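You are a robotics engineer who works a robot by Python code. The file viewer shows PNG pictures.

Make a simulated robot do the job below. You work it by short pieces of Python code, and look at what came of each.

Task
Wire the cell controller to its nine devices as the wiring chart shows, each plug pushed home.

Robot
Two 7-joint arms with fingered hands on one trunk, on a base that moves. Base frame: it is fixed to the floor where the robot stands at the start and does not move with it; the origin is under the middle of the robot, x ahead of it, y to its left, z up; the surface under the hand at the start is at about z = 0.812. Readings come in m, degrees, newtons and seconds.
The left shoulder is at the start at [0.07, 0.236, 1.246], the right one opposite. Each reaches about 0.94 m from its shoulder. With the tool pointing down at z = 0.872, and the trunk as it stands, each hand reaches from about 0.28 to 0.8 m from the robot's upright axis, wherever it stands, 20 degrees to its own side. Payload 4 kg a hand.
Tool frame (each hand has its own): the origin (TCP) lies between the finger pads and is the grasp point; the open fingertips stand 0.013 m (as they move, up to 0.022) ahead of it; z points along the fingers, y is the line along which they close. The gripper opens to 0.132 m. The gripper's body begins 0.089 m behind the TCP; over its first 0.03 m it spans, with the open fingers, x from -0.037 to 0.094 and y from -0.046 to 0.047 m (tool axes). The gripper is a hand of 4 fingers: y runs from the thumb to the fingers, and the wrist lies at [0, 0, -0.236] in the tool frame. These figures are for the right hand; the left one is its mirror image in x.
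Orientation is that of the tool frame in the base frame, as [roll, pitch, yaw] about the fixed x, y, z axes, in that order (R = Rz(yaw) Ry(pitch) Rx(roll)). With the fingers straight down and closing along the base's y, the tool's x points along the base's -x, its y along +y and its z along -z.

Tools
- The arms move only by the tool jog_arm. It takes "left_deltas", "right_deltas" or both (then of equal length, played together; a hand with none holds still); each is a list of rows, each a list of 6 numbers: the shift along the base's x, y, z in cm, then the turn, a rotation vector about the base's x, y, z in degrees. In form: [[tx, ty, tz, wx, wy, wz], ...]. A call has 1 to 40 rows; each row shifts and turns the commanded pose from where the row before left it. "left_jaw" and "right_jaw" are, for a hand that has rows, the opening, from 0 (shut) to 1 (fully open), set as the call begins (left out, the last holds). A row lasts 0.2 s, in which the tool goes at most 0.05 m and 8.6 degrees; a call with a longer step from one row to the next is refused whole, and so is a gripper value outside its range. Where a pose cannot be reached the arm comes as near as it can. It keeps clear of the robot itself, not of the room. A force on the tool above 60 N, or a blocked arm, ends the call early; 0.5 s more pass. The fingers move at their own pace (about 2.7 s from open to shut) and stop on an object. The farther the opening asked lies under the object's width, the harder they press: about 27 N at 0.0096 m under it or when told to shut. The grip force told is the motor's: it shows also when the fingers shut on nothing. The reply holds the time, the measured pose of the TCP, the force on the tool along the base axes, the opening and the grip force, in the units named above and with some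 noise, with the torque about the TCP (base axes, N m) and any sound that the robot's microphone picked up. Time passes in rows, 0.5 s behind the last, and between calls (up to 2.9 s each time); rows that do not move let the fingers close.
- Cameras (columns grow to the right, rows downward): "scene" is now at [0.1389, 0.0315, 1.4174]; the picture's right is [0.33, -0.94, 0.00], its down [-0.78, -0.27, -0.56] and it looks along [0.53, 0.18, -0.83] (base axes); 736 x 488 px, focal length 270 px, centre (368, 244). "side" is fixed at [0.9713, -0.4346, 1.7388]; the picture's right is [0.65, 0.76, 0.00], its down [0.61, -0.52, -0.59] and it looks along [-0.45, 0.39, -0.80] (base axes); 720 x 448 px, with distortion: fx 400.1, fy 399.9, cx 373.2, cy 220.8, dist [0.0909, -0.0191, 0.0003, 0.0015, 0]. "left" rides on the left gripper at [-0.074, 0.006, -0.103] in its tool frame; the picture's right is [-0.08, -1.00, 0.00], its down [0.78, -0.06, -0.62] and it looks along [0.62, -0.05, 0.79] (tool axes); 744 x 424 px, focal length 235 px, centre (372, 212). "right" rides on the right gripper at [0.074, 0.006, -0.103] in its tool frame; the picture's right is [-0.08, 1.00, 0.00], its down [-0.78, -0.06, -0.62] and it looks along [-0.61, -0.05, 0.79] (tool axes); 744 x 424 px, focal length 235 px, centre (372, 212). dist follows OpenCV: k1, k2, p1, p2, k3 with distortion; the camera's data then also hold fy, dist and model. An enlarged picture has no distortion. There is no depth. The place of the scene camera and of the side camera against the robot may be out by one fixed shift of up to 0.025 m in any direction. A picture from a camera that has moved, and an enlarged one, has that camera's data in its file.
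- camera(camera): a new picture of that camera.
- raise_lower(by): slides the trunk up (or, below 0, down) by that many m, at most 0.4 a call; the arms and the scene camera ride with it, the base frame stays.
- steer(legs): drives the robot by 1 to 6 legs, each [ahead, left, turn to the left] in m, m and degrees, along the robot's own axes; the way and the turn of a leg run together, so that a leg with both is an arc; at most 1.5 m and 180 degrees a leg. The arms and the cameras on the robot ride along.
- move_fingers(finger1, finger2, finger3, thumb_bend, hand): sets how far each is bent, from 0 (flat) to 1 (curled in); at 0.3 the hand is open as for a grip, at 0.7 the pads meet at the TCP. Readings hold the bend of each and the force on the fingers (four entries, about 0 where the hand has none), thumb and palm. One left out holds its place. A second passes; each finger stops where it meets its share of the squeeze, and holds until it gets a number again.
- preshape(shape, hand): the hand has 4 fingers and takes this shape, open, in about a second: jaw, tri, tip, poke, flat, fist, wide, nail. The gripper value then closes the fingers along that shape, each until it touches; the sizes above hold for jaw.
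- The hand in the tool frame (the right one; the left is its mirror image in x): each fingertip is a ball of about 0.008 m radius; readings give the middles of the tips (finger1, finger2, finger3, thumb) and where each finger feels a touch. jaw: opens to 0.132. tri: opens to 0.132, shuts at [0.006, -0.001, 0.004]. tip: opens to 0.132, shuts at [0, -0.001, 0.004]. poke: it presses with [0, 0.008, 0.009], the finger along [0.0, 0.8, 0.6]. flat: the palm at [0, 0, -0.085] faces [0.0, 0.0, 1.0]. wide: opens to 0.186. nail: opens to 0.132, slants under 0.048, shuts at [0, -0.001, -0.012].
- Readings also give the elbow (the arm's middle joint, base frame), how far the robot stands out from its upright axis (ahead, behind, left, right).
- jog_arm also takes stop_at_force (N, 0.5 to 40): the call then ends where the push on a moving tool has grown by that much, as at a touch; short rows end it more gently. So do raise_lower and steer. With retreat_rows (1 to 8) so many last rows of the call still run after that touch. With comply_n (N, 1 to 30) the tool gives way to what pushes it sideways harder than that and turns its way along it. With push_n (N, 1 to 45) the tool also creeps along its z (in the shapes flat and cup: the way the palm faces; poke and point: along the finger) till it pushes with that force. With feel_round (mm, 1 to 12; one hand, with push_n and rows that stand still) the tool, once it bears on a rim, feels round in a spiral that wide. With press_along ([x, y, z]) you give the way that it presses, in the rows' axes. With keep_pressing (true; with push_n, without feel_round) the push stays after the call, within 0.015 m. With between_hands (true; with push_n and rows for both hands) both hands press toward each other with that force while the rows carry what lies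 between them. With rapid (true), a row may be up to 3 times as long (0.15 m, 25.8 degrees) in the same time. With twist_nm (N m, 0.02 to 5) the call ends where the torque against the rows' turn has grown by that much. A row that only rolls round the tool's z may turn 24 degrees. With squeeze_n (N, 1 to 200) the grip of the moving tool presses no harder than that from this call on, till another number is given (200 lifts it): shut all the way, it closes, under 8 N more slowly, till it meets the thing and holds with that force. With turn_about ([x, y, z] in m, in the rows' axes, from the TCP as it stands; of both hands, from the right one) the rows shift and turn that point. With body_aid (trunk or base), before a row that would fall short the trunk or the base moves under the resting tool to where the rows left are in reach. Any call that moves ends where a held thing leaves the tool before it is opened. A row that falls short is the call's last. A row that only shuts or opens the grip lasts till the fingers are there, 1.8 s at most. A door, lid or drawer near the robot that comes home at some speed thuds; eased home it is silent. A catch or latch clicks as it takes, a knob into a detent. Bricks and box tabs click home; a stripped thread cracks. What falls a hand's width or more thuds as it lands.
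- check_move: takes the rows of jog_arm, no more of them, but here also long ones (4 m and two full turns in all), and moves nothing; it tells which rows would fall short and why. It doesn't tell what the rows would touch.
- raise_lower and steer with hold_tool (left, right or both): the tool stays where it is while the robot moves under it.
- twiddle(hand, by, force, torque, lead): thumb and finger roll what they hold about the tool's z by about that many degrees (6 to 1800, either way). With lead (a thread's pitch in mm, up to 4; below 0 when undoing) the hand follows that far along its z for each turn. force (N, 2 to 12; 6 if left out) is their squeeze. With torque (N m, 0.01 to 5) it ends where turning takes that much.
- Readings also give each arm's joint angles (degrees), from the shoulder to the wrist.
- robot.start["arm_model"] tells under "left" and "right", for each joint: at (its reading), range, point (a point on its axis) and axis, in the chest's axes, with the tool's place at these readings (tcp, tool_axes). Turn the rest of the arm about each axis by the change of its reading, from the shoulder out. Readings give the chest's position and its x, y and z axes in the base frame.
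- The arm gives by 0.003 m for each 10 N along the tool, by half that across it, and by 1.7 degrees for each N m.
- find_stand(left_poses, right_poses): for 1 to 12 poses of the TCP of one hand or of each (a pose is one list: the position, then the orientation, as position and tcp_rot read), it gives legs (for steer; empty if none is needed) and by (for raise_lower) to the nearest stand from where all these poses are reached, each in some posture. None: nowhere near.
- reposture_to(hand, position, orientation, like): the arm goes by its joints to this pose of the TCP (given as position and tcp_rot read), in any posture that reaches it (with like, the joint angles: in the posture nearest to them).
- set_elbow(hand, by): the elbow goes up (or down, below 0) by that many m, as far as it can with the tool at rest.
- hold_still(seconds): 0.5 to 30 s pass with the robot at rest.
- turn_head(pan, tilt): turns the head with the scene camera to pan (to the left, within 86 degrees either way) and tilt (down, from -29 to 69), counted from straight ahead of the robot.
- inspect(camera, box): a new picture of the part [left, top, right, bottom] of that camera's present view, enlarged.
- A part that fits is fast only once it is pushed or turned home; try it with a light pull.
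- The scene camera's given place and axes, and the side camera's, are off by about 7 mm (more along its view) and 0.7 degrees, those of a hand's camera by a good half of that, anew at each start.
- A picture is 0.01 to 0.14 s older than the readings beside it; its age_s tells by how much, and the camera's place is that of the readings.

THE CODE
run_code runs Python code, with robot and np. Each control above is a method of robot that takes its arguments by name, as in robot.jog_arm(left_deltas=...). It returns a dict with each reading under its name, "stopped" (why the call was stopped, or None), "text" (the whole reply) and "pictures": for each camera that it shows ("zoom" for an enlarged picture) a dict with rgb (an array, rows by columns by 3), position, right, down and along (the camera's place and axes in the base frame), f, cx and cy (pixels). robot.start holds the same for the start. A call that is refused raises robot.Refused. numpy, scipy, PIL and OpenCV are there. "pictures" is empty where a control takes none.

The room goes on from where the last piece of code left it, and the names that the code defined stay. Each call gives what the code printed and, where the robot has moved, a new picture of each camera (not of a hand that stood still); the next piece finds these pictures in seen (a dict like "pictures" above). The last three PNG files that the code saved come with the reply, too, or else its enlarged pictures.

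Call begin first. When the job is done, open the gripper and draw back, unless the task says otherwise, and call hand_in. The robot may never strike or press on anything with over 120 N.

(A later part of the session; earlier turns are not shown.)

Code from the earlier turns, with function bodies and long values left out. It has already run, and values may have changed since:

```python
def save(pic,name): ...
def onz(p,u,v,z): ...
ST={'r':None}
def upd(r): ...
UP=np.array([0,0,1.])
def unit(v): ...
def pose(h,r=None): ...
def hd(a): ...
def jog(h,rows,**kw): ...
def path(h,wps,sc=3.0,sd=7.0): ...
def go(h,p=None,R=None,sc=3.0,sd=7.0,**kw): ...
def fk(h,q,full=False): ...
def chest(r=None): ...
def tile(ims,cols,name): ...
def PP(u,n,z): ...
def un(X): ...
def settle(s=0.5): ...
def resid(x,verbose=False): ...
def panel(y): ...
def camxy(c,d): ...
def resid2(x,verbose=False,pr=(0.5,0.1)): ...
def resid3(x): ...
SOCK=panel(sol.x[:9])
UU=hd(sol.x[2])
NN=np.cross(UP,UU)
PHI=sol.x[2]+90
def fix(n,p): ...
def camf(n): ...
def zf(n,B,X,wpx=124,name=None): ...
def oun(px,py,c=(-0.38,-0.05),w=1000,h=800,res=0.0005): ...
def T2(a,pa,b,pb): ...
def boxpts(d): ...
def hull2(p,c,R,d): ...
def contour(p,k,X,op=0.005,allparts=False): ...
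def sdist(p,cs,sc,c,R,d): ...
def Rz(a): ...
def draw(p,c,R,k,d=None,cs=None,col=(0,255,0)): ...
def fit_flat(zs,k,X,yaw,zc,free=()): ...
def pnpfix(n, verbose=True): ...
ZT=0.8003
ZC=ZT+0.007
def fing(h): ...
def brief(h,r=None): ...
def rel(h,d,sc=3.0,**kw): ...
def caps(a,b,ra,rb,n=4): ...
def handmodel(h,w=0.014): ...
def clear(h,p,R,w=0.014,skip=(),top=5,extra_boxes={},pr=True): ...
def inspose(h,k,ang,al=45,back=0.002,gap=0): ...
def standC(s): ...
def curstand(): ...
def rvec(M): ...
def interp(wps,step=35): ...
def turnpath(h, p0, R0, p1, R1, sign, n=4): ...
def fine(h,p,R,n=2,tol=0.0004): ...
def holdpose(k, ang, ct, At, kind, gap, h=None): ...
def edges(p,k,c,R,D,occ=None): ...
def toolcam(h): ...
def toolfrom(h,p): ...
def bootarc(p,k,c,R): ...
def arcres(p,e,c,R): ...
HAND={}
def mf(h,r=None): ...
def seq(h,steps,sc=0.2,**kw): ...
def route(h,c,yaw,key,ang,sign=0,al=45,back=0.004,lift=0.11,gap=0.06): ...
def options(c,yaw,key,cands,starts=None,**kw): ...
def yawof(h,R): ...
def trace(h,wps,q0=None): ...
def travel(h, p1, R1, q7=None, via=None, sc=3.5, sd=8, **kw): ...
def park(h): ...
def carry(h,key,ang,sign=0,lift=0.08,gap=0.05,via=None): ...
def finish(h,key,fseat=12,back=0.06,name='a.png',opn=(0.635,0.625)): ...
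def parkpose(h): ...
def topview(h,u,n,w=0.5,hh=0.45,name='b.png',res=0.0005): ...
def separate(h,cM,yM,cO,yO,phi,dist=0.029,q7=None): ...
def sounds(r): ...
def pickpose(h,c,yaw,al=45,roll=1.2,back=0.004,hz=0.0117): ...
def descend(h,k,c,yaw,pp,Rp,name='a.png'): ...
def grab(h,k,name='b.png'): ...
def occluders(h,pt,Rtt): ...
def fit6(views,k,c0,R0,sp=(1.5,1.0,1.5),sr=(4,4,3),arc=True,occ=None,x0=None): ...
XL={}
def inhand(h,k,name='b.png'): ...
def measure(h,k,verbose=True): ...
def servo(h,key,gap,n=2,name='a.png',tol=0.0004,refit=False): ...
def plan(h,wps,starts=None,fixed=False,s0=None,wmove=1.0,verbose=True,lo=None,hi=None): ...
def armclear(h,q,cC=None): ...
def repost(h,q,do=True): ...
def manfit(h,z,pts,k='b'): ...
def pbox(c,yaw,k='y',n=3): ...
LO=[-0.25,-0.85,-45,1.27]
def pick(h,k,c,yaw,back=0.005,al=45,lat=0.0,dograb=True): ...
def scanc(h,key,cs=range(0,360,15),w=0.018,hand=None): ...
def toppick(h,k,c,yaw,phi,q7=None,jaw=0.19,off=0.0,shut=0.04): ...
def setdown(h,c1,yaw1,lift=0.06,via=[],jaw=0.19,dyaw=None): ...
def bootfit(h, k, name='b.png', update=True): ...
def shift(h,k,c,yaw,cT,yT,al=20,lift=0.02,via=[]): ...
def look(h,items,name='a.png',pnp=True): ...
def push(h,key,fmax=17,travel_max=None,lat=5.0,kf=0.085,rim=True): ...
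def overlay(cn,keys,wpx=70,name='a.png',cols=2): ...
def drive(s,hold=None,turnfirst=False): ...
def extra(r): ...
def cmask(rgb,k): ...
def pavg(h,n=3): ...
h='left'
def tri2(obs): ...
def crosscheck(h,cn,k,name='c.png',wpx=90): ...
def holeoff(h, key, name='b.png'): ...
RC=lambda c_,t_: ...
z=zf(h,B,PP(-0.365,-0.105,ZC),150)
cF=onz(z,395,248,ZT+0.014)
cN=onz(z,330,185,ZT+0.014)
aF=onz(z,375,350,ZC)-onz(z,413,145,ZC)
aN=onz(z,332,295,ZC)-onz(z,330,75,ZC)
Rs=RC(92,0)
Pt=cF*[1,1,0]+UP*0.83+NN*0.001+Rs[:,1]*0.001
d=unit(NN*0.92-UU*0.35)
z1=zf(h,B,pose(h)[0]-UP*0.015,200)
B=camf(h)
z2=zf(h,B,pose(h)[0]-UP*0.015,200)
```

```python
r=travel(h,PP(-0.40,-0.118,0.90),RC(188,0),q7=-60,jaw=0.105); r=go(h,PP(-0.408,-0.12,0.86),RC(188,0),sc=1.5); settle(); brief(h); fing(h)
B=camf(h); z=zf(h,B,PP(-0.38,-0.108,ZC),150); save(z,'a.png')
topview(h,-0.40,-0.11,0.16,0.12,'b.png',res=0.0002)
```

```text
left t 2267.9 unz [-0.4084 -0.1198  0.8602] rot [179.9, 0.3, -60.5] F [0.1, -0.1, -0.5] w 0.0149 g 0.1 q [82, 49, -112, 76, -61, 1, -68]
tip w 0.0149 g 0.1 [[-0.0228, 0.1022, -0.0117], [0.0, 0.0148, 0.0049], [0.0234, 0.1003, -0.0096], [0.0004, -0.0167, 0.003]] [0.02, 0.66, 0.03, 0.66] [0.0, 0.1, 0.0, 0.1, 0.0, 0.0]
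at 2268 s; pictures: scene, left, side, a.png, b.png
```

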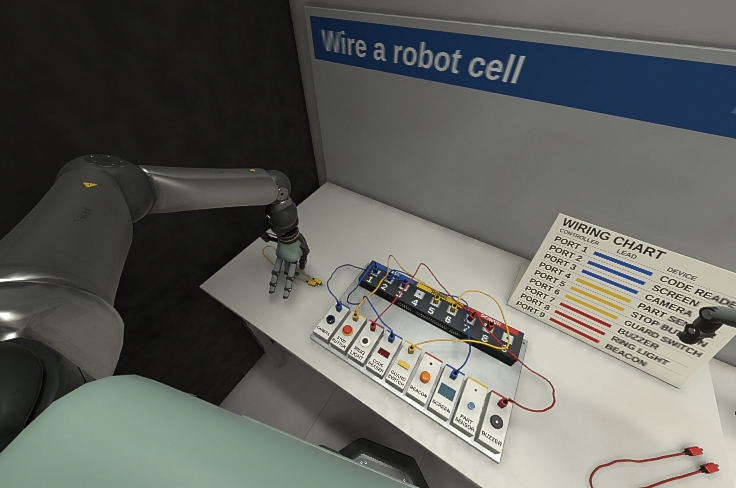

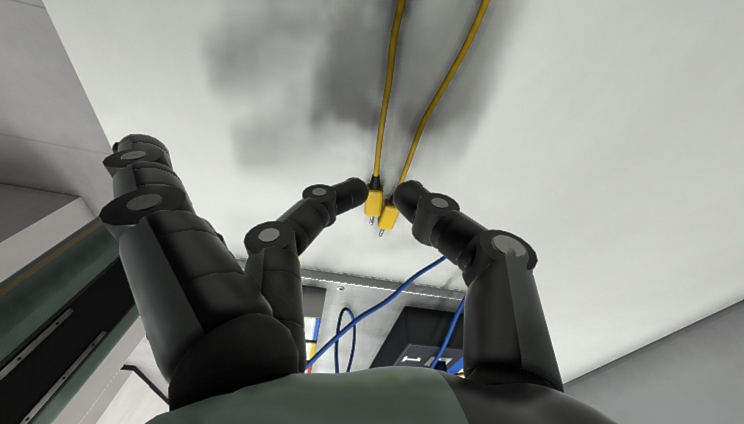

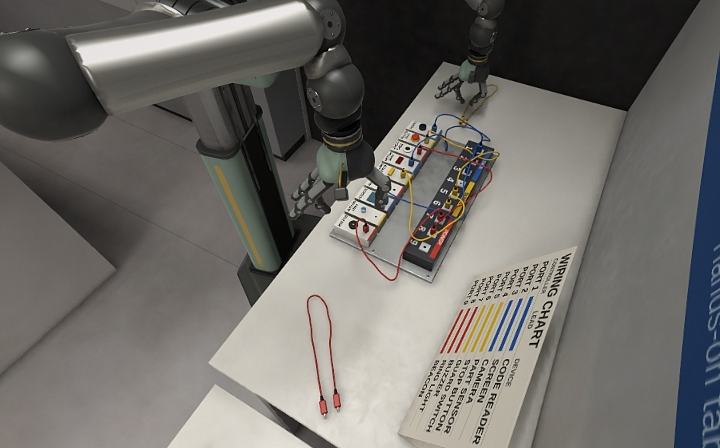

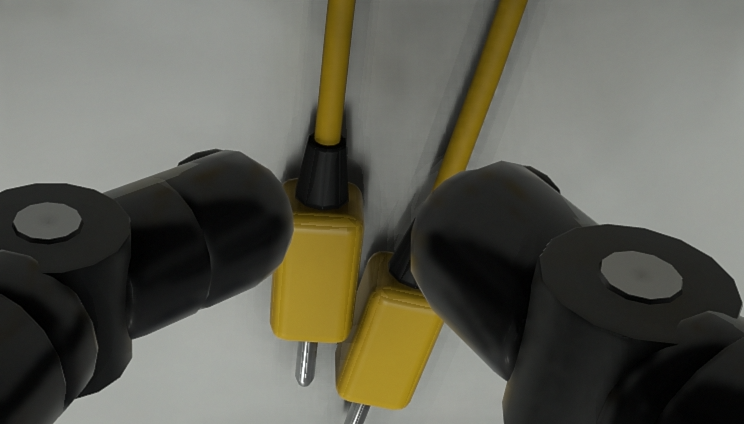

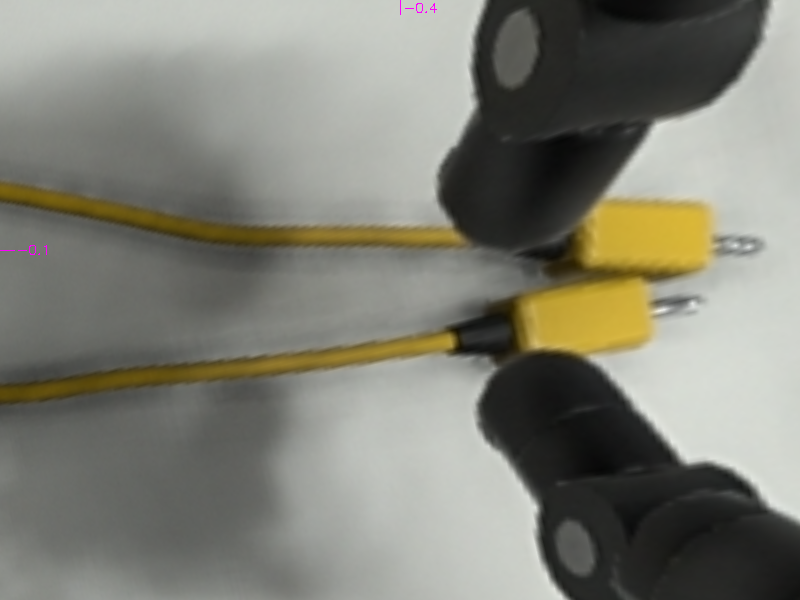

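```python
b0=onz(z,328,143,ZC); a=unit((onz(z,303,383,ZC)-b0)*[1,1,0]); lat=np.cross(UP,a); print(un(b0),np.degrees(np.arctan2(a@NN,a@UU)))
Rs=RC(188,0); Pb=(b0+a*0.001-lat*0.005)*[1,1,0]+UP*0.8145
r=go(h,Pb+UP*0.02,Rs,sc=1); fine(h,Pb+UP*0.016,Rs,n=2,tol=0.0006)
r=jog(h,[[0,0,-0.2,0,0,0]]*4+[[0,0,-0.1,0,0,0]]*11,stop_at_force=2.5); settle(); zt=pose(h)[0][2]; print('touch z',zt,mf(h).round(1),ST['r'].get(h+'_touch'))
B=camf(h); z1=zf(h,B,b0,170)
if zt<0.8165:
    r=jog(h,[[0,0,0.04,0,0,0]]+[[0]*6]*5,jaw=0.02); settle(0.5); fing(h)
B=camf(h); z2=zf(h,B,b0,170); tile([z1['rgb'],z2['rgb']],2,'a.png')
```

```text
[-0.3907 -0.1183  0.8073] 8.329595215132057
   >> stopped in row 14 (left hand): the force on the tool changed by as much as was asked; the commanded pose now lies on the row's line, as far along as the tool got
touch z 0.8137 [ 0.1 -0.3 -0.1] None
tip w 0.0037 g 3.1 [[-0.0224, 0.0931, -0.0037], [0.0, 0.0081, 0.0047], [0.0231, 0.0945, -0.0051], [-0.0002, -0.0109, 0.0024]] [0.1, 0.7, 0.09, 0.68] [0.0, 2.2, 0.1, 0.0, 2.0, 0.0]
at 2279 s; pictures: scene, left, side, a.png
```

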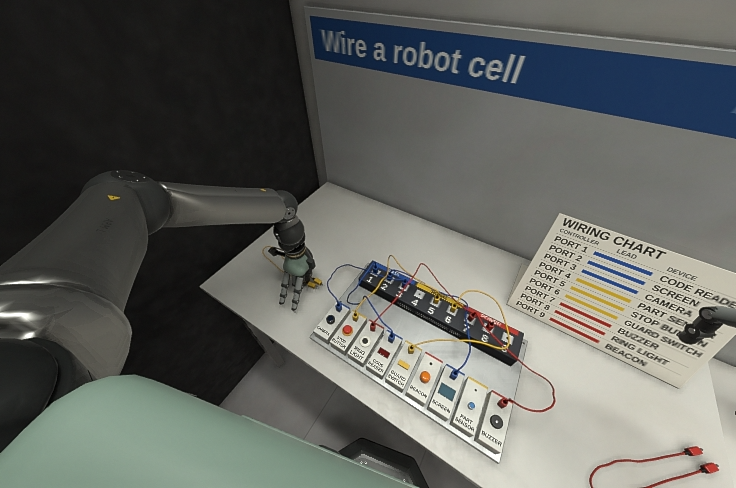

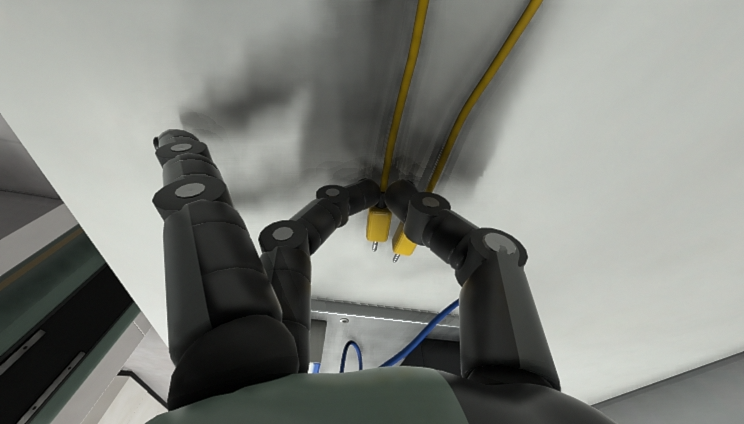

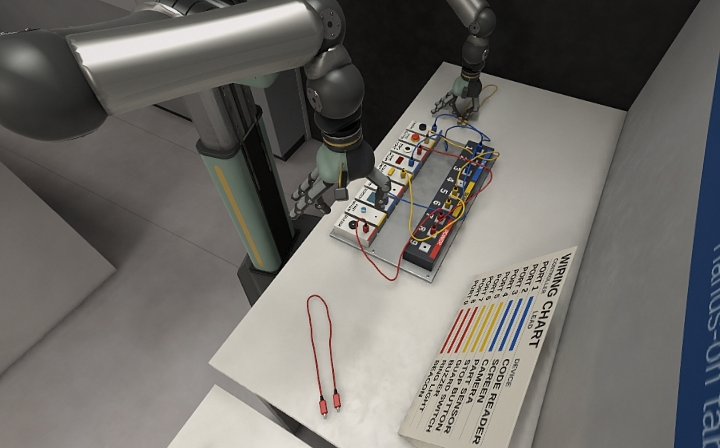

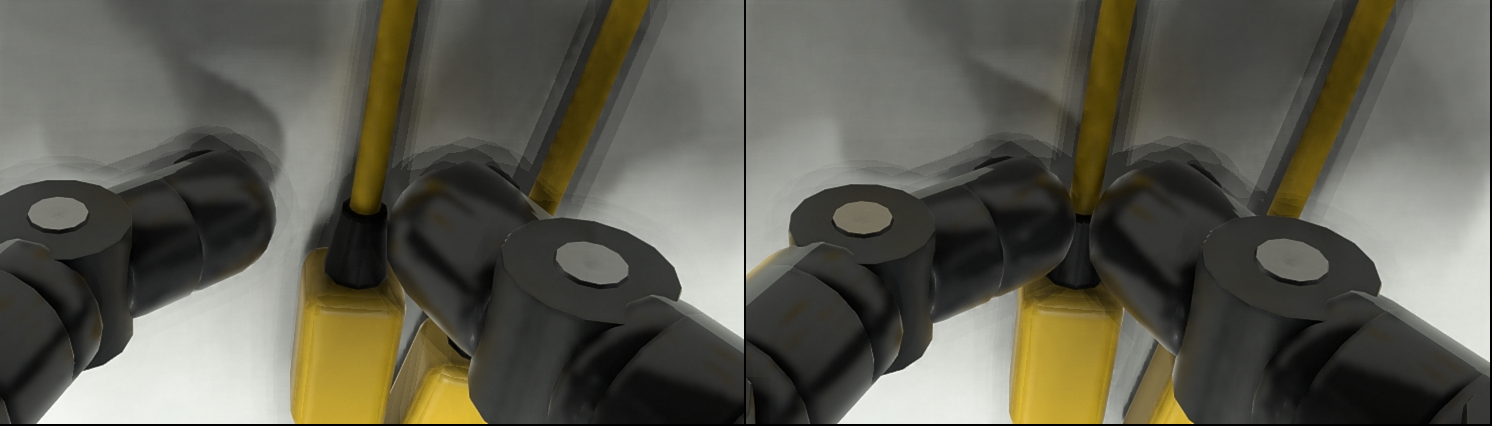

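```python
r=rel(h,UP*0.0006)
r=rel(h,-NN*0.03-UU*0.008,sc=0.25,stop_at_force=6); r=rel(h,-NN*0.018-UU*0.012,sc=0.25,stop_at_force=6); settle(); fing(h)
r=jog(h,[[0]*6]*4,jaw=0.12); r=rel(h,UP*0.11,sc=1.5); r=go(h,PP(-0.42,-0.135,0.93),RC(188,10),jaw=0.3); settle(); brief(h)
topview(h,-0.42,-0.11,0.35,0.3,'b.png',res=0.0004)
```

```text
tip w 0.0 g 0.5 [[-0.0225, 0.1, -0.01], [-0.0002, 0.0082, 0.0064], [0.0232, 0.099, -0.0095], [-0.0003, -0.0112, 0.0035]] [0.04, 0.7, 0.04, 0.7] [0.0, 0.6, 0.0, 0.0, 0.8, 0.1]
left t 2291.0 unz [-0.4181 -0.1352  0.9298] rot [-179.7, 10.1, -60.6] F [0.0, 0.7, -0.1] w 0.0376 g 0.0 q [90, 53, -112, 89, -74, -8, -59]
at 2291 s; pictures: scene, left, side, b.png
```

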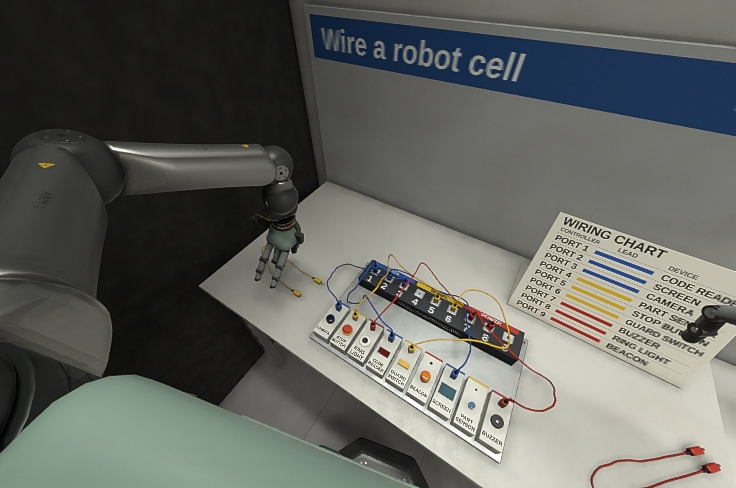

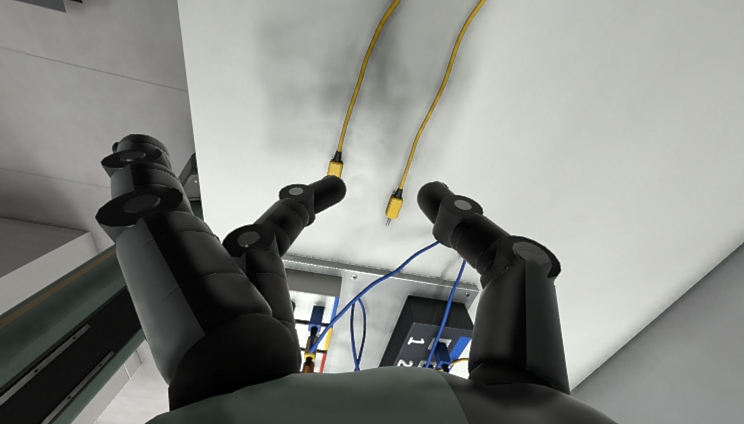

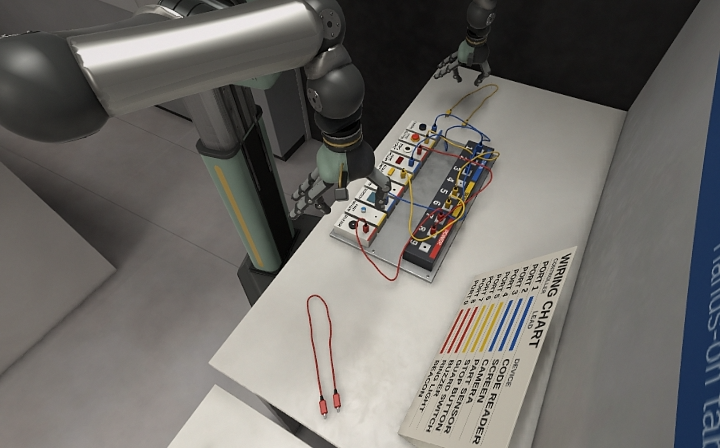

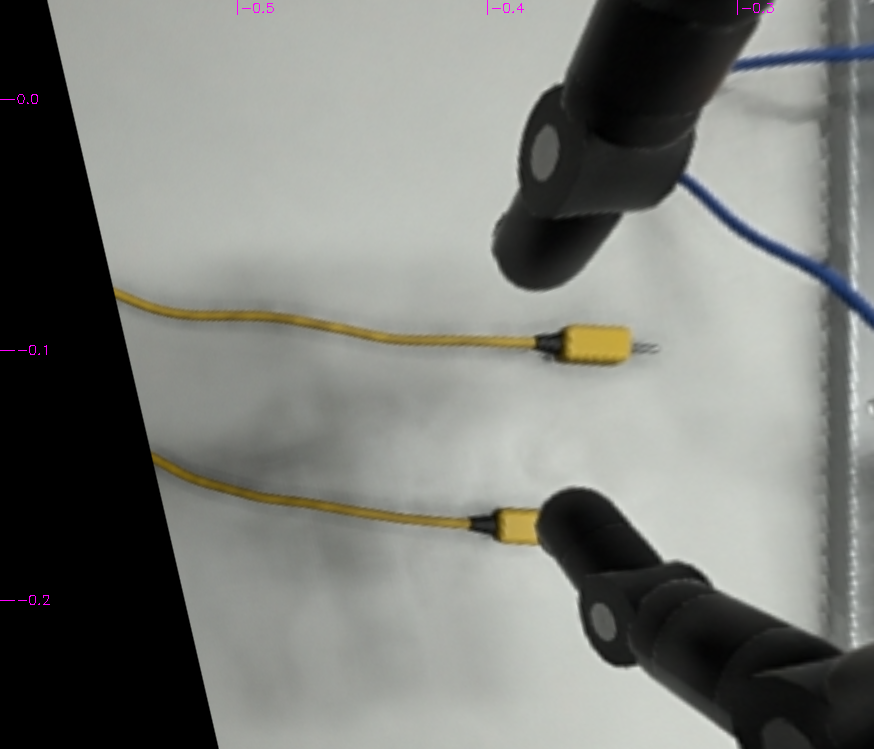

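```python
r=go(h,PP(-0.42,-0.17,0.92),RC(180,10)); settle()
(c,yaw),=look(h,[('y',PP(-0.386,-0.170,ZC),PHI-90-2)],name='c.png',pnp=False)
pp,Rp=pickpose(h,c,yaw,back=0.005); clear(h,pp,Rp,0.024,skip=('table',))
q=ST['r']['left_joint angles']
res=plan(h,[(pp+UP*0.15,Rp),(pp,Rp)],starts=[q,[87,54,-118,63,-56,57,-81]],lo=LO); print(curstand())
res0=plan(h,[(pp+UP*0.15,Rp),(pp,Rp)],starts=[q],fixed=True)
```

```text
y [-0.3824 -0.1695  0.8073] yaw -70.7 panel 357.9 err 0.26
clear: wallL/wrist 45.0, plate/ttip 117.5, plate/ftip 119.4, plate/outer 121.5, plate/thumb 129.2
left cost 0.2 stand [ 0.01 -0.55 17.07  1.33] margin 28 q0 [92, 56, -118, 83, -56, 49, -77] qN [72, 44, -117, 62, -46, 51, -84]
[ 0.1092 -0.5522 14.0999  1.3634]
left cost 1.7 stand [ 0.11 -0.55 14.1   1.36] margin 14 q0 [90, 51, -129, 57, -64, 65, -99] qN [66, 38, -133, 32, -31, 76, -84]
at 2292 s; pictures: scene, left, side, c.png
```

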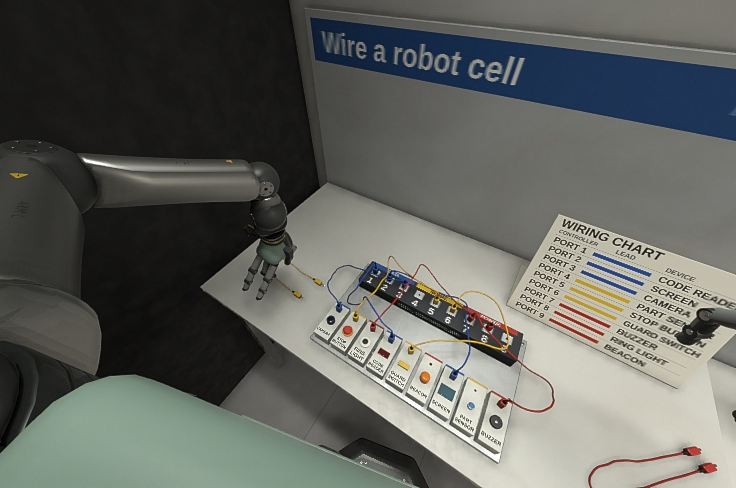

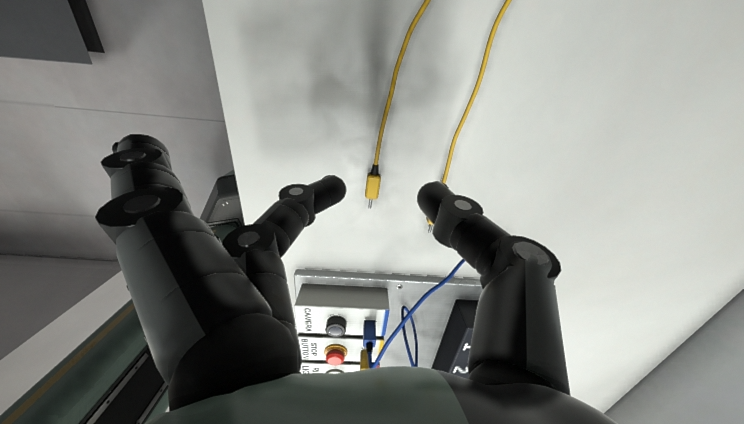

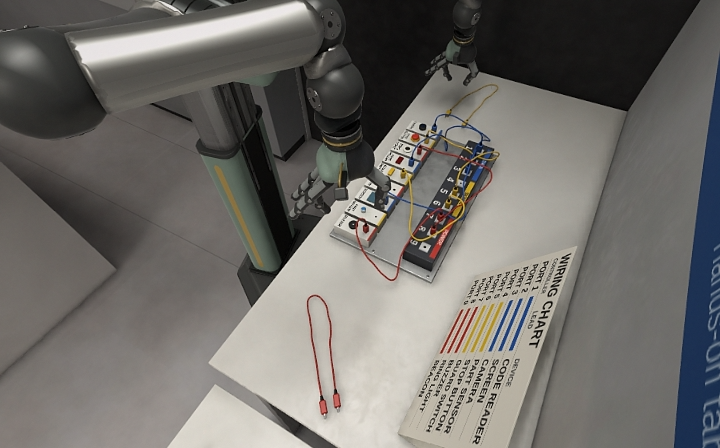

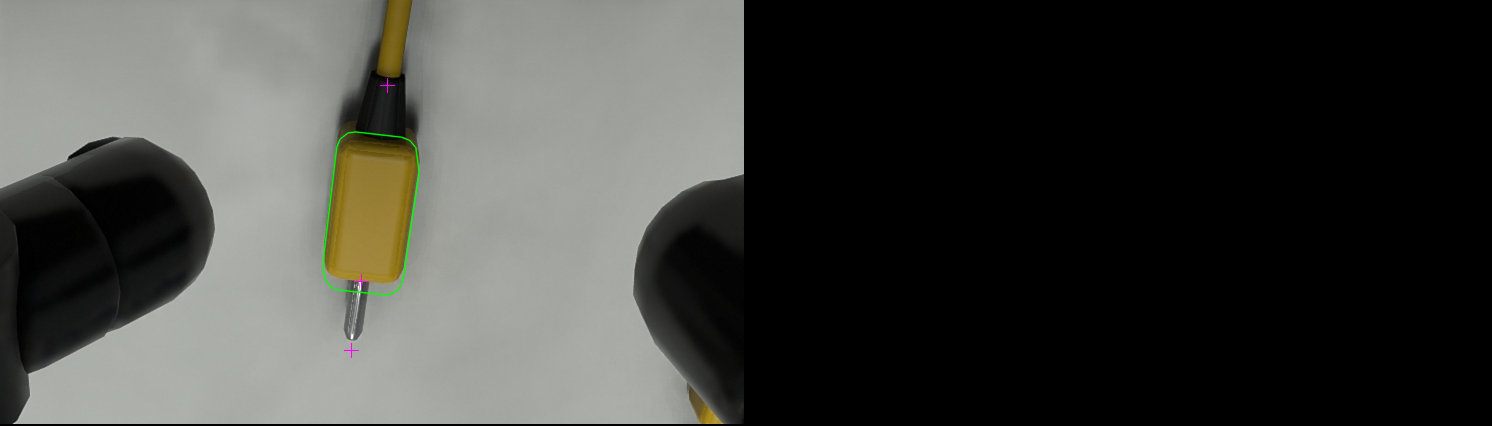

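```python
c=c-hd(yaw)*0.002; pp,Rp=pickpose(h,c,yaw,back=0.005)
print(un(np.array(ST['r']['left_elbow'])))
r=go(h,pp+UP*0.12,Rp,sc=2,sd=6,jaw=0.18); brief(h); print(un(np.array(ST['r']['left_elbow'])))
drive([0.06,-0.55,15,1.32],hold='left'); brief(h); el=un(np.array(ST['r']['left_elbow'])); print(el)
print(trace(h,[(pp,Rp)])[-1])
if el[0]>-0.60: ok=pick(h,'y',c,yaw)
```

```text
[-0.4577 -0.4104  1.3488]
left t 2294.8 unz [-0.3942 -0.1685  0.9341] rot [178.2, -45.2, -69.5] F [-0.8, 0.2, -0.3] w 0.0233 g 0.0 q [82, 48, -124, 48, -70, 65, -108]
[-0.4283 -0.3619  1.3129]
stand [ 0.0595 -0.5507 14.0919  1.3226]
left t 2298.2 unz [-0.3937 -0.1686  0.9349] rot [178.2, -45.1, -69.5] F [0.1, 0.4, 0.2] w 0.0233 g 0.1 q [83, 58, -108, 69, -72, 50, -96]
[-0.5043 -0.4102  1.2893]
(array([  71.4116,   46.5249, -116.3055,   51.7542,  -55.7548,   57.3331,  -96.3981]), np.float64(1.4268825161607246e-16), np.float64(28.245231507560952))
y [-0.3857 -0.1702  0.8073] yaw -69.4 panel 359.2 err 0.22
seen off [ 0.2 -0.7  0.2  0.   0.1  0.2] lateral fix -1.0 height 18.1
   >> stopped in row 11 (left hand): the force on the tool changed by as much as was asked; the commanded pose now lies on the row's line, as far along as the tool got
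touch dz mm 0.7
F [-0.3  0.4  2. ] [0.0, 0.0, 0.1, 0.0, 2.2, 0.1] [None, None, None, [-0.0055, -0.0248, 0.0139]]
ok True
tip w 0.0092 g 12.1 [[-0.0237, 0.0791, 0.0038], [0.0008, 0.0109, 0.0048], [0.0237, 0.0792, 0.004], [-0.0005, -0.0145, 0.003]] [0.25, 0.68, 0.25, 0.66] [0.0, 11.2, 0.0, 0.1, 11.3, 0.0]
tip w 0.0092 g 12.5 [[-0.0232, 0.0776, 0.0038], [0.0008, 0.0109, 0.0048], [0.0236, 0.0773, 0.0047], [-0.0005, -0.0145, 0.003]] [0.26, 0.68, 0.26, 0.66] [0.0, 11.3, 0.0, 0.0, 11.2, 0.0]
fingers w 0.107 g 11.2 [[-0.0232, 0.1038, -0.0127], [0.0008, 0.0109, 0.0048], [0.0218, 0.1032, -0.0125], [-0.0005, -0.0145, 0.003]] [0.0, 0.68, 0.0, 0.66] [0.0, 11.2, 0.0, 0.1, 11.2, 0.0]
Traceback (most recent call last):
  File "code67", line 39, in inhand
    c,Rw,x,ims=fit6([z],k,pt+Rtt@ct,Rtt@At,sp=(0.5,1.5,1.5),occ=occluders(h,pt,Rtt)); HAND[h]=HAND0[h]=(Rtt.T@(c-pt),Rtt.T@Rw); XL[h]=None
               ~~~~^^^^^^^^^^^^^^^^^^^^^^^^^^^^^^^^^^^^^^^^^^^^^^^^^^^^^^^^^^^^^^^^^
  File "code67", line 27, in fit6
    x=least_squares(f,x).x
      ~~~~~~~~~~~~~^^^^^
  File "code67", line 25, in f
    if len(A): o.append(rob(arcres(views[0],A,c,R)/0.2)*0.7)
                            ~~~~~~^^^^^^^^^^^^^^^^
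  File "code38", line 15, in arcres
    t=((X-p['position'])@R[:,0])/(d@R[:,0]); return (np.linalg.norm(p['position']+d*t[:,None]-X,axis=1)-RC)*1000
                                                     ~~~~~~~~~~~~~~~~~~~~~~~~~~~~~~~~~~~~~~~~~~~~~~~~~~^~~
TypeError: unsupported operand type(s) for -: 'float' and 'function'
at 2317 s; pictures: scene, right, left, side, c.png, a.png
```

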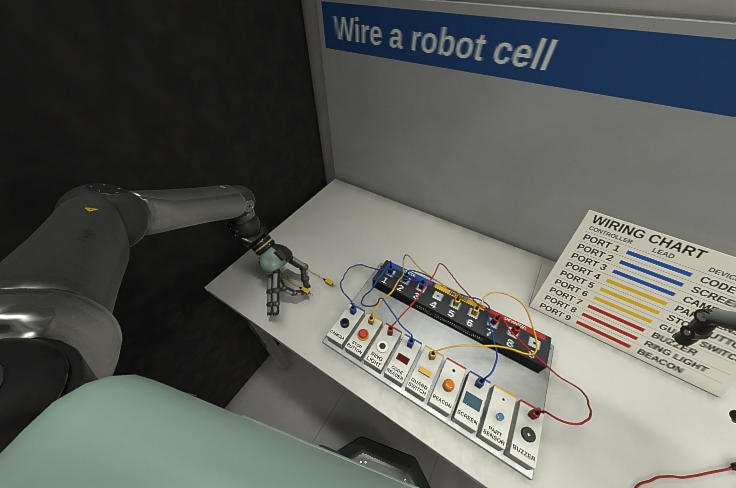

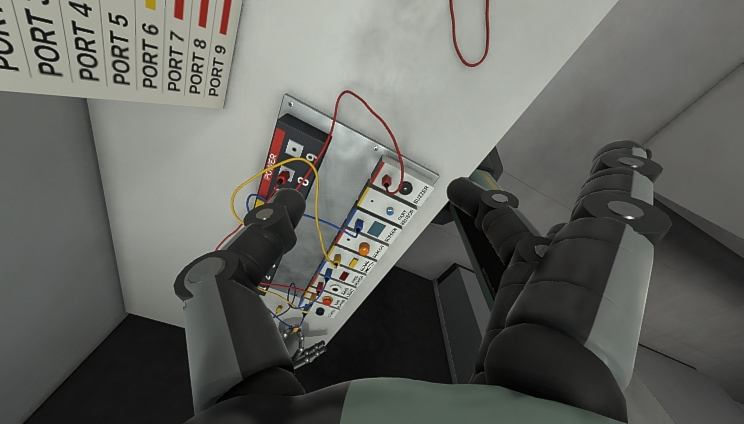

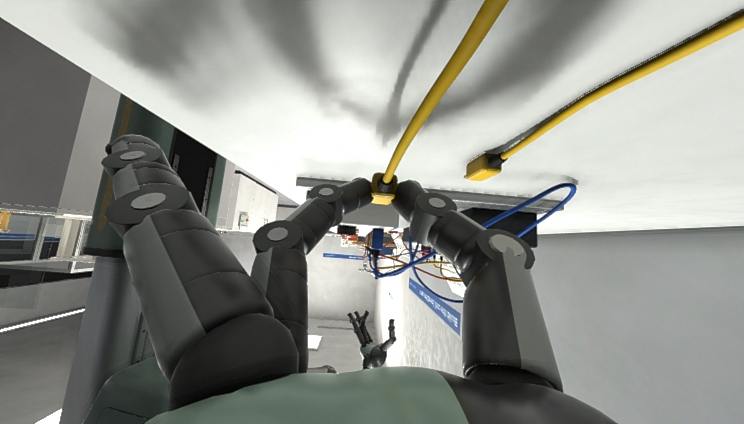

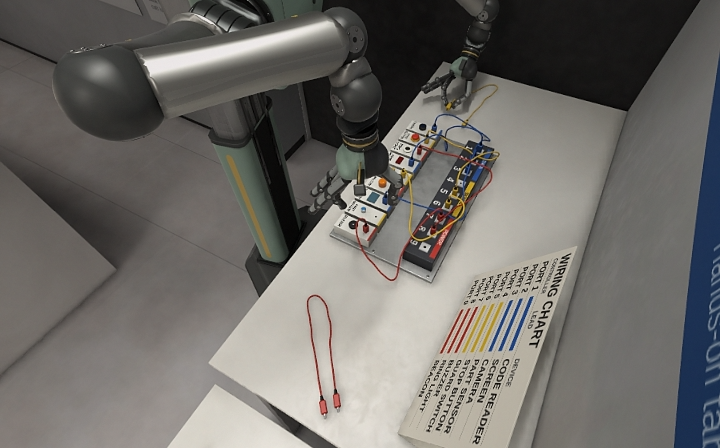

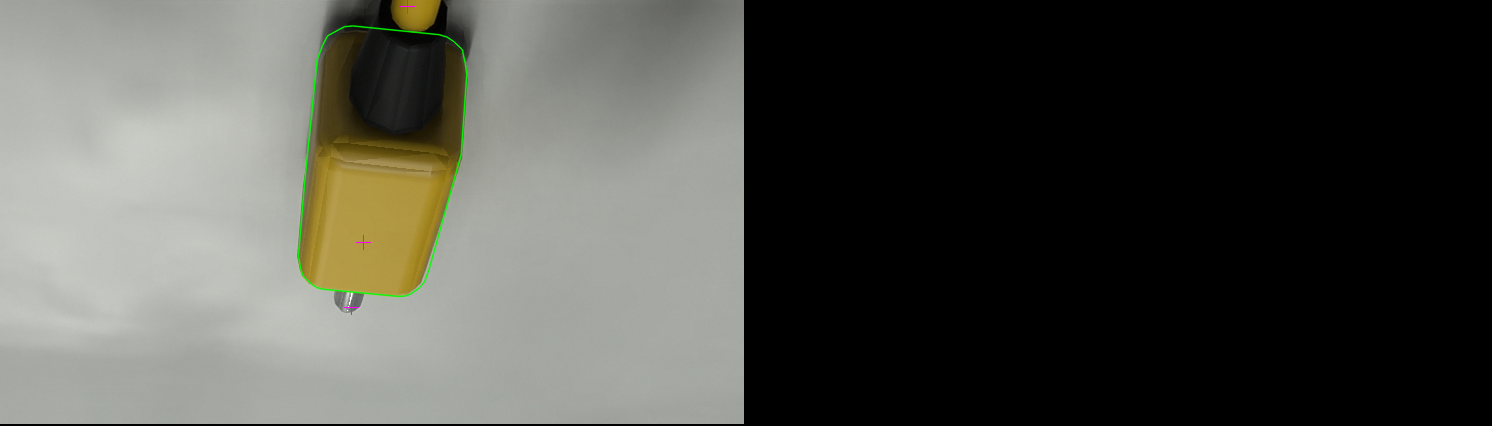

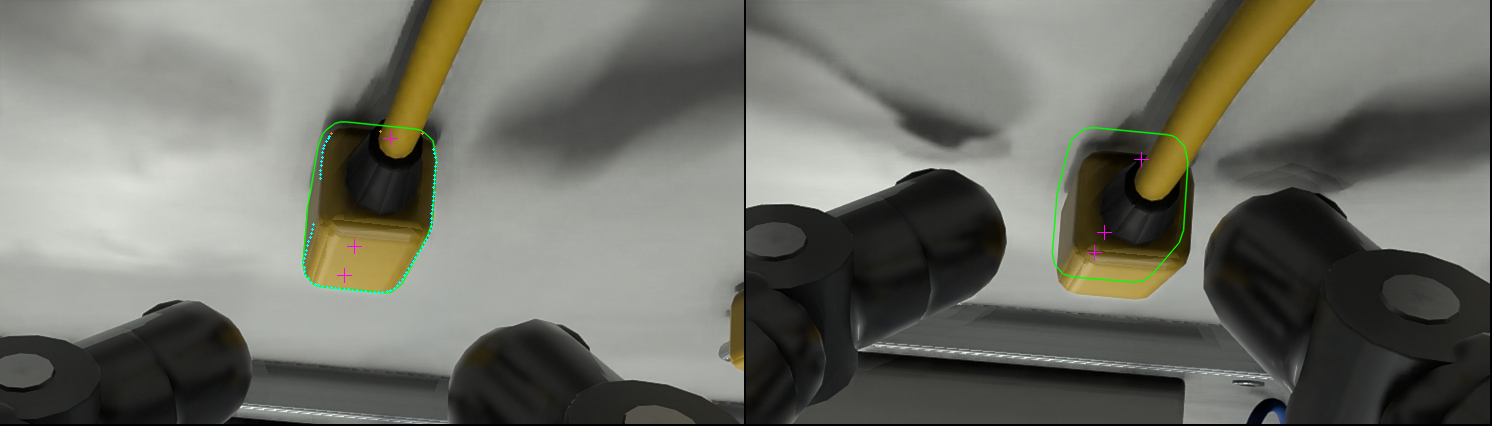

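```python
RH=RC
import linecache,re
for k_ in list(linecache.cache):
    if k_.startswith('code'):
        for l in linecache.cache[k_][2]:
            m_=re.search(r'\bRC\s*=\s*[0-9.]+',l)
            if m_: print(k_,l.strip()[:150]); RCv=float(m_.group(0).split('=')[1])
RC=RCv; print(RC)
inhand(h,'y'); brief(h)
```

```text
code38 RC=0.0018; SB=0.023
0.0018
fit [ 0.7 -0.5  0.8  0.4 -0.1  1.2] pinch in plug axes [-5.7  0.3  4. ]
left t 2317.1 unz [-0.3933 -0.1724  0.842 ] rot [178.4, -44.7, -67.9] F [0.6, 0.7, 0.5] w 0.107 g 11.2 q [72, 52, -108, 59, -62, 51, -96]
at 2317 s; pictures: b.png
```

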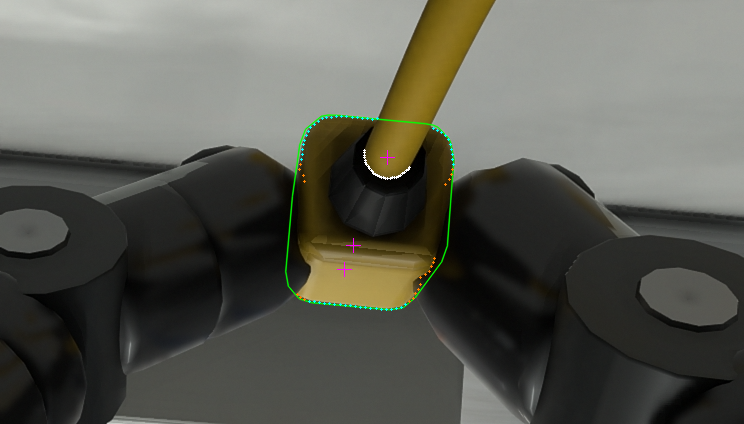

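```python
r=go(h,PP(-0.40,-0.13,0.99),None,sc=1.5); brief(h)
r=upd(robot.raise_lower(by=0.122)); extra(r); brief(h)
drive([0.05,-0.485,16,1.445]); brief(h)
W=[(PP(-0.42,0.0,1.22),RH(170,-10)),(PP(-0.41,0.08,1.30),RH(150,20)),(PP(-0.37,0.17,1.355),RH(120,42))]
tr=trace(h,W); c_,C_=chest()
for qq,e,m in tr:
    P=fk(h,qq,True)[2]; print(qq.round(),round(e,4),un(c_+C_@P[3]),un(c_+C_@P[4]))
if min(un(c_+C_@fk(h,t[0],True)[2][3])[0] for t in tr)>-0.60 and max(t[1] for t in tr)<0.002:
    r=jog(h,path(h,W,sc=1.2,sd=4)); settle(1); brief(h); print(un(np.array(ST['r']['left_elbow'])))
```

```text
left t 2319.7 unz [-0.3999 -0.1289  0.9922] rot [178.3, -44.6, -67.9] F [-0.3, 0.4, -0.4] w 0.107 g 10.9 q [94, 54, -116, 65, -72, 56, -92]
left t 2321.9 unz [-0.4002 -0.1296  1.1131] rot [178.3, -44.7, -67.7] F [0.1, 0.3, 0.6] w 0.107 g 11.1 q [94, 54, -117, 66, -72, 56, -92]
stand [ 0.0471 -0.4892 16.0425  1.4454]
left t 2324.0 unz [-0.4258 -0.0826  1.1137] rot [178.4, -44.6, -66.0] F [0.7, -0.7, 0.9] w 0.107 g 11.0 q [94, 54, -117, 66, -72, 56, -92]
[  96.   53. -121.   66.  -69.   59.  -90.] 0.0 [-0.51   -0.3384  1.455 ] [-0.5729 -0.0812  1.3581]
[ 109.   47. -124.   72.  -72.   45.  -85.] 0.0 [-0.4914 -0.3165  1.5116] [-0.5075 -0.0415  1.4514]
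[ 118.   36. -129.   74.  -74.   38.  -82.] 0.0 [-0.4485 -0.2828  1.5685] [-0.4262 -0.0055  1.5223]
[ 124.   28. -132.   76.  -73.   29.  -84.] 0.0 [-0.4098 -0.2657  1.6062] [-0.3578  0.0076  1.5601]
[ 128.   21. -134.   77.  -72.   20.  -87.] 0.0 [-0.3722 -0.2538  1.6327] [-0.2969  0.0132  1.5822]
[ 129.   21. -131.   82.  -66.    8.  -95.] 0.0 [-0.3715 -0.2597  1.6406] [-0.2728 -0.0004  1.5908]
[ 129.   24. -128.   85.  -60.   -3. -107.] 0.0 [-0.3811 -0.2643  1.6371] [-0.2675 -0.0102  1.5919]
left t 2332.9 unz [-0.3702  0.1704  1.3562] rot [-179.9, 41.8, -128.6] F [-0.1, 1.5, -0.4] w 0.107 g 11.2 q [129, 25, -126, 86, -61, -4, -107]
[-0.3868 -0.2655  1.6331]
at 2333 s; pictures: scene, right, left, side
```

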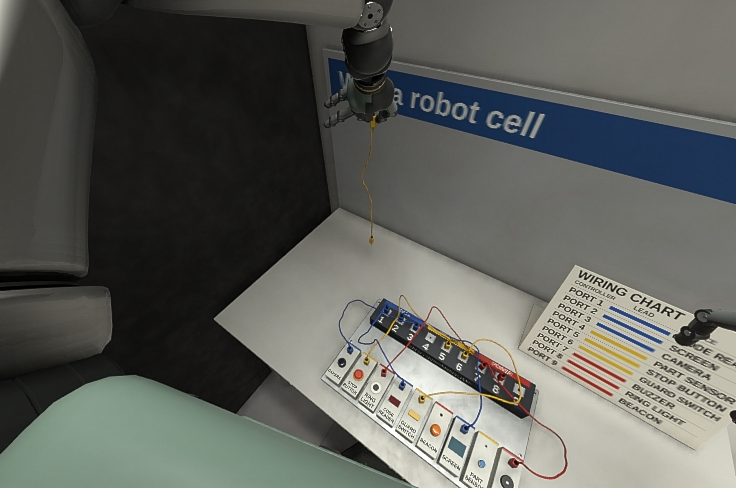

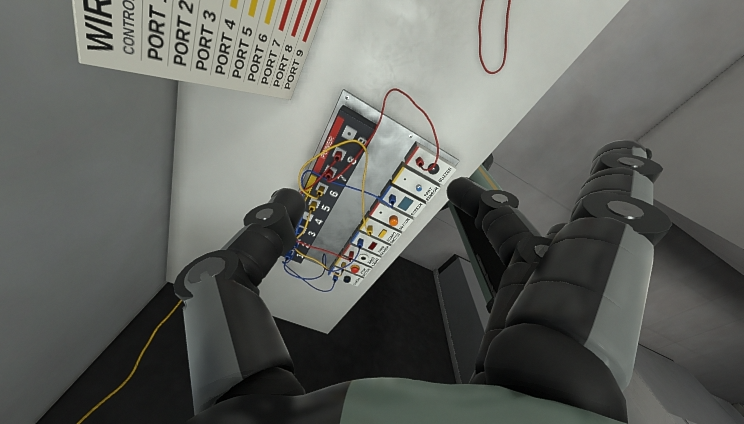

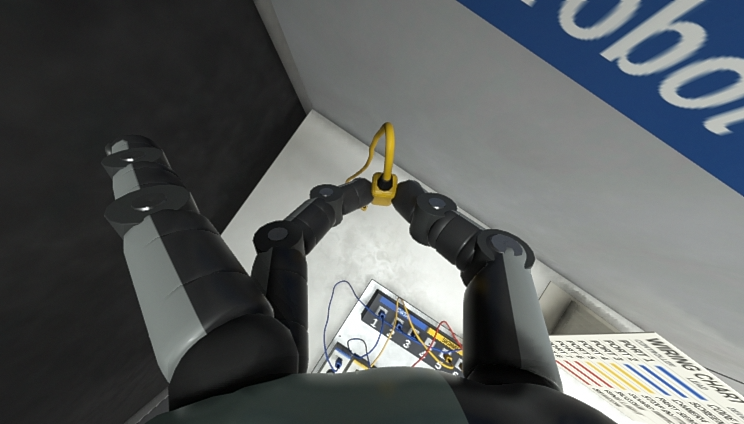

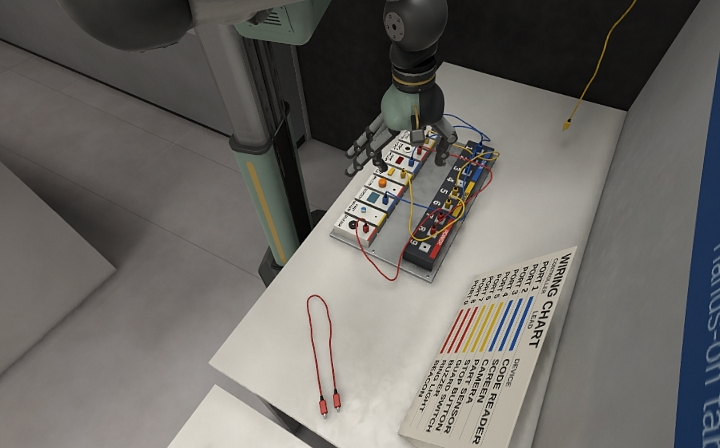

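```python
r=go(h,PP(-0.33,0.195,1.355),RH(115,45),sc=0.8,sd=3); brief(h)
drive([0.24,-0.487,19,1.445]); settle(1); brief(h)
Rh=RH(108,45)
W=[(PP(0.02,0.22,1.32),Rh)]
r=jog(h,path(h,W,sc=0.8,sd=3)); settle(2); brief(h)
save(camf('side'),'a.png')
W=[(PP(0.02,0.22,1.28),Rh),(PP(0.005,0.155,1.255),Rh),(PP(-0.02,0.07,1.21),Rh),(PP(-0.045,0.0,1.15),Rh)]
print([(round(e,4),m.round()) for qq,e,m in trace(h,W)])
r=jog(h,path(h,W,sc=0.8,sd=3)); settle(1); brief(h)
scanc(h,'p4',range(85,125,4))
```

```text
left t 2337.2 unz [-0.3299  0.1959  1.354 ] rot [-179.7, 44.9, -133.4] F [0.0, -0.4, 0.1] w 0.107 g 10.9 q [127, 22, -124, 86, -58, -7, -108]
stand [ 0.2392 -0.4888 19.0253  1.4459]
left t 2341.2 unz [-0.1729  0.1736  1.354 ] rot [179.9, 45.1, -130.8] F [0.5, 0.1, 0.3] w 0.107 g 11.0 q [127, 22, -124, 86, -58, -8, -108]
left t 2349.6 unz [0.0209 0.2186 1.3207] rot [-179.7, 45.1, -140.2] F [0.0, 0.8, -0.4] w 0.107 g 11.1 q [121, 2, -118, 78, -59, -8, -103]
[(np.float64(0.0), np.float64(24.0)), (np.float64(0.0), np.float64(25.0)), (np.float64(0.0), np.float64(22.0)), (np.float64(0.0), np.float64(20.0)), (np.float64(0.0), np.float64(18.0))]
left t 2360.4 unz [-0.0449  0.0001  1.1484] rot [179.3, 44.9, -141.2] F [-0.6, 0.3, -0.6] w 0.107 g 10.8 q [113, 20, -128, 126, -62, -43, -80]
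p4 85:tail_p2/outer -6 | 89:tail_p2/outer -10 | 93:tail_p2/outer -10 | 97:tail_p2/outer -3 | 101:plug_p5/thumb 1 | 105:plug_p5/thumb 0 | 109:tail_p5/thumb -2 | 113:tail_p5/thumb -5 | 117:tail_p5/thumb -7 | 121:tail_p5/thumb -10
at 2360 s; pictures: scene, right, left, side, a.png
```

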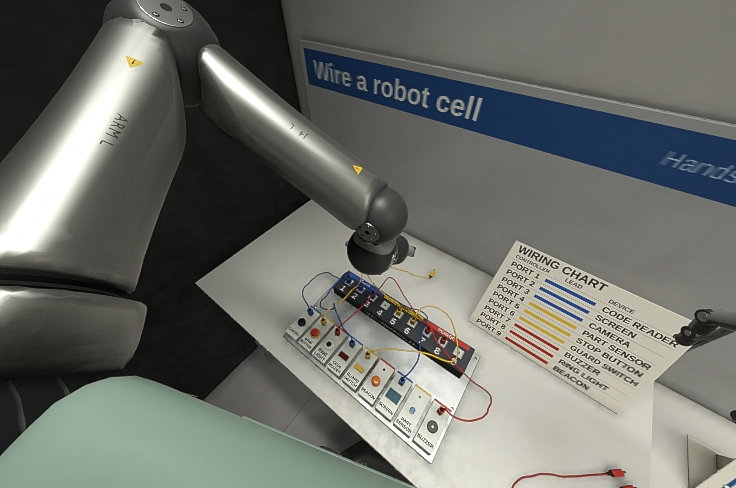

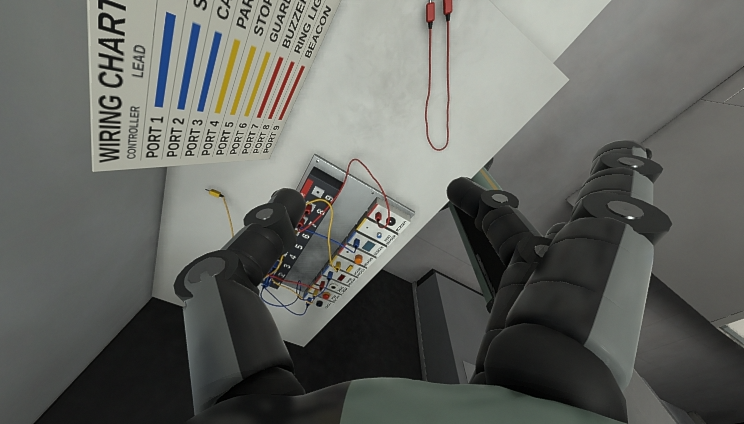

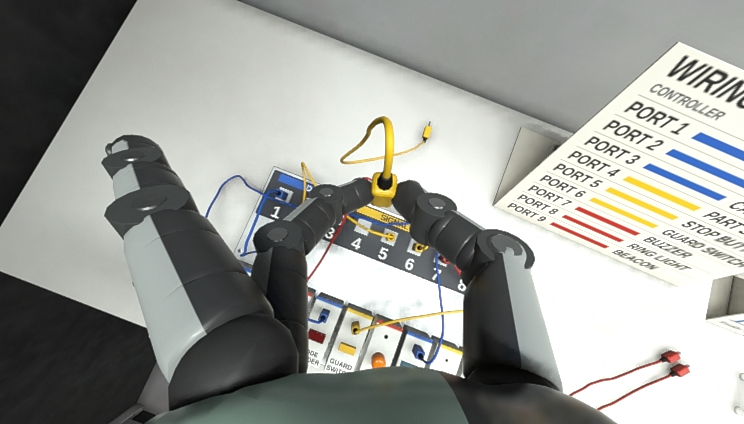

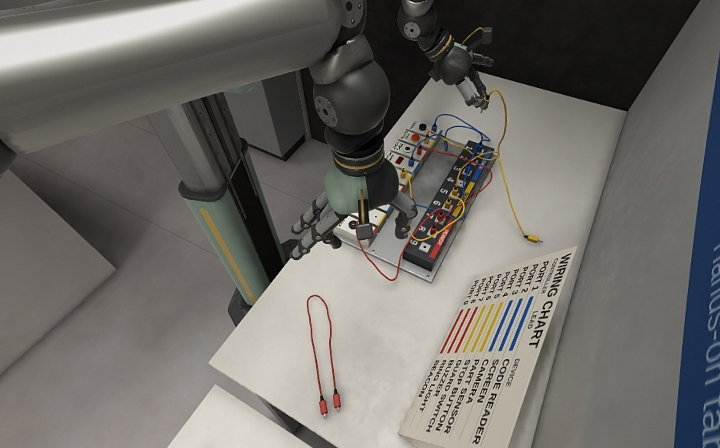

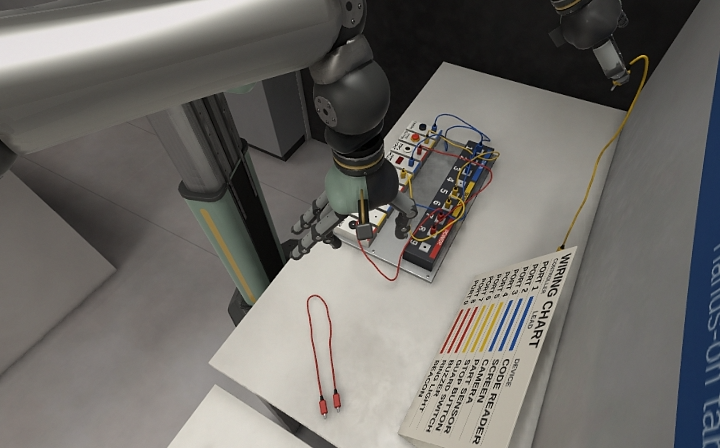

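```python
p4,R4=holdpose('p4',102,*HAND[h],'y',0.0,h)
res=plan(h,[(p4+UP*0.15,RH(102,55)),(p4,RH(102,55))],starts=[ST['r']['left_joint angles']],lo=[-0.25,-0.85,-45,1.30])
s=res[0][1]; drive(s,hold='left'); brief(h)
r=go(h,p4+UP*0.10,R4,sc=1.2,sd=4); settle(1); brief(h)
XL[h]=None; m_=measure(h,'y'); print(m_[4].round(2)); bootfit(h,'y')
scanc(h,'p4',range(94,115,3))
B=camf(h); save(zf(h,B,SOCK['p4']+UP*0.02,330),'a.png')
B=camf('side'); save(zf('side',B,PP(-0.05,0.0,0.89),130),'c.png')
```

```text
left cost 0.3 stand [ 0.22 -0.65 26.69  1.31] margin 27 q0 [91, 15, -106, 93, -41, -47, -132] qN [79, 9, -120, 80, -16, -47, -143]
stand [ 0.2148 -0.649  26.827   1.3099]
left t 2368.7 unz [-0.0457  0.0009  1.1485] rot [179.8, 45.2, -141.0] F [-0.4, 0.8, 0.1] w 0.107 g 10.6 q [117, 3, -114, 86, -57, -16, -105]
left t 2373.1 unz [-0.05   -0.0076  0.9783] rot [178.3, 44.8, -148.8] F [-0.4, 0.5, 0.2] w 0.107 g 10.8 q [102, 4, -125, 86, -39, -28, -116]
pnp left 2 shift(u,n,z) mm [ 0.1  -0.04 -0.05] rot [-0.01 -0.    0.06]
[ 0.08  0.1   0.9   0.7  -7.38  0.63]
boot [ 0.28  0.02  0.31  0.84 -2.89  0.13] axis [ 0.823 -0.027  0.567] n 68
p4 94:tail_p2/outer -4 | 97:tail_p2/outer 2 | 100:plug_p5/thumb 2 | 103:plug_p5/thumb 0 | 106:plug_p5/thumb -1 | 109:plug_p5/thumb -2 | 112:plug_p5/thumb -3
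at 2373 s; pictures: scene, right, left, side, b.png, a.png, c.png
```

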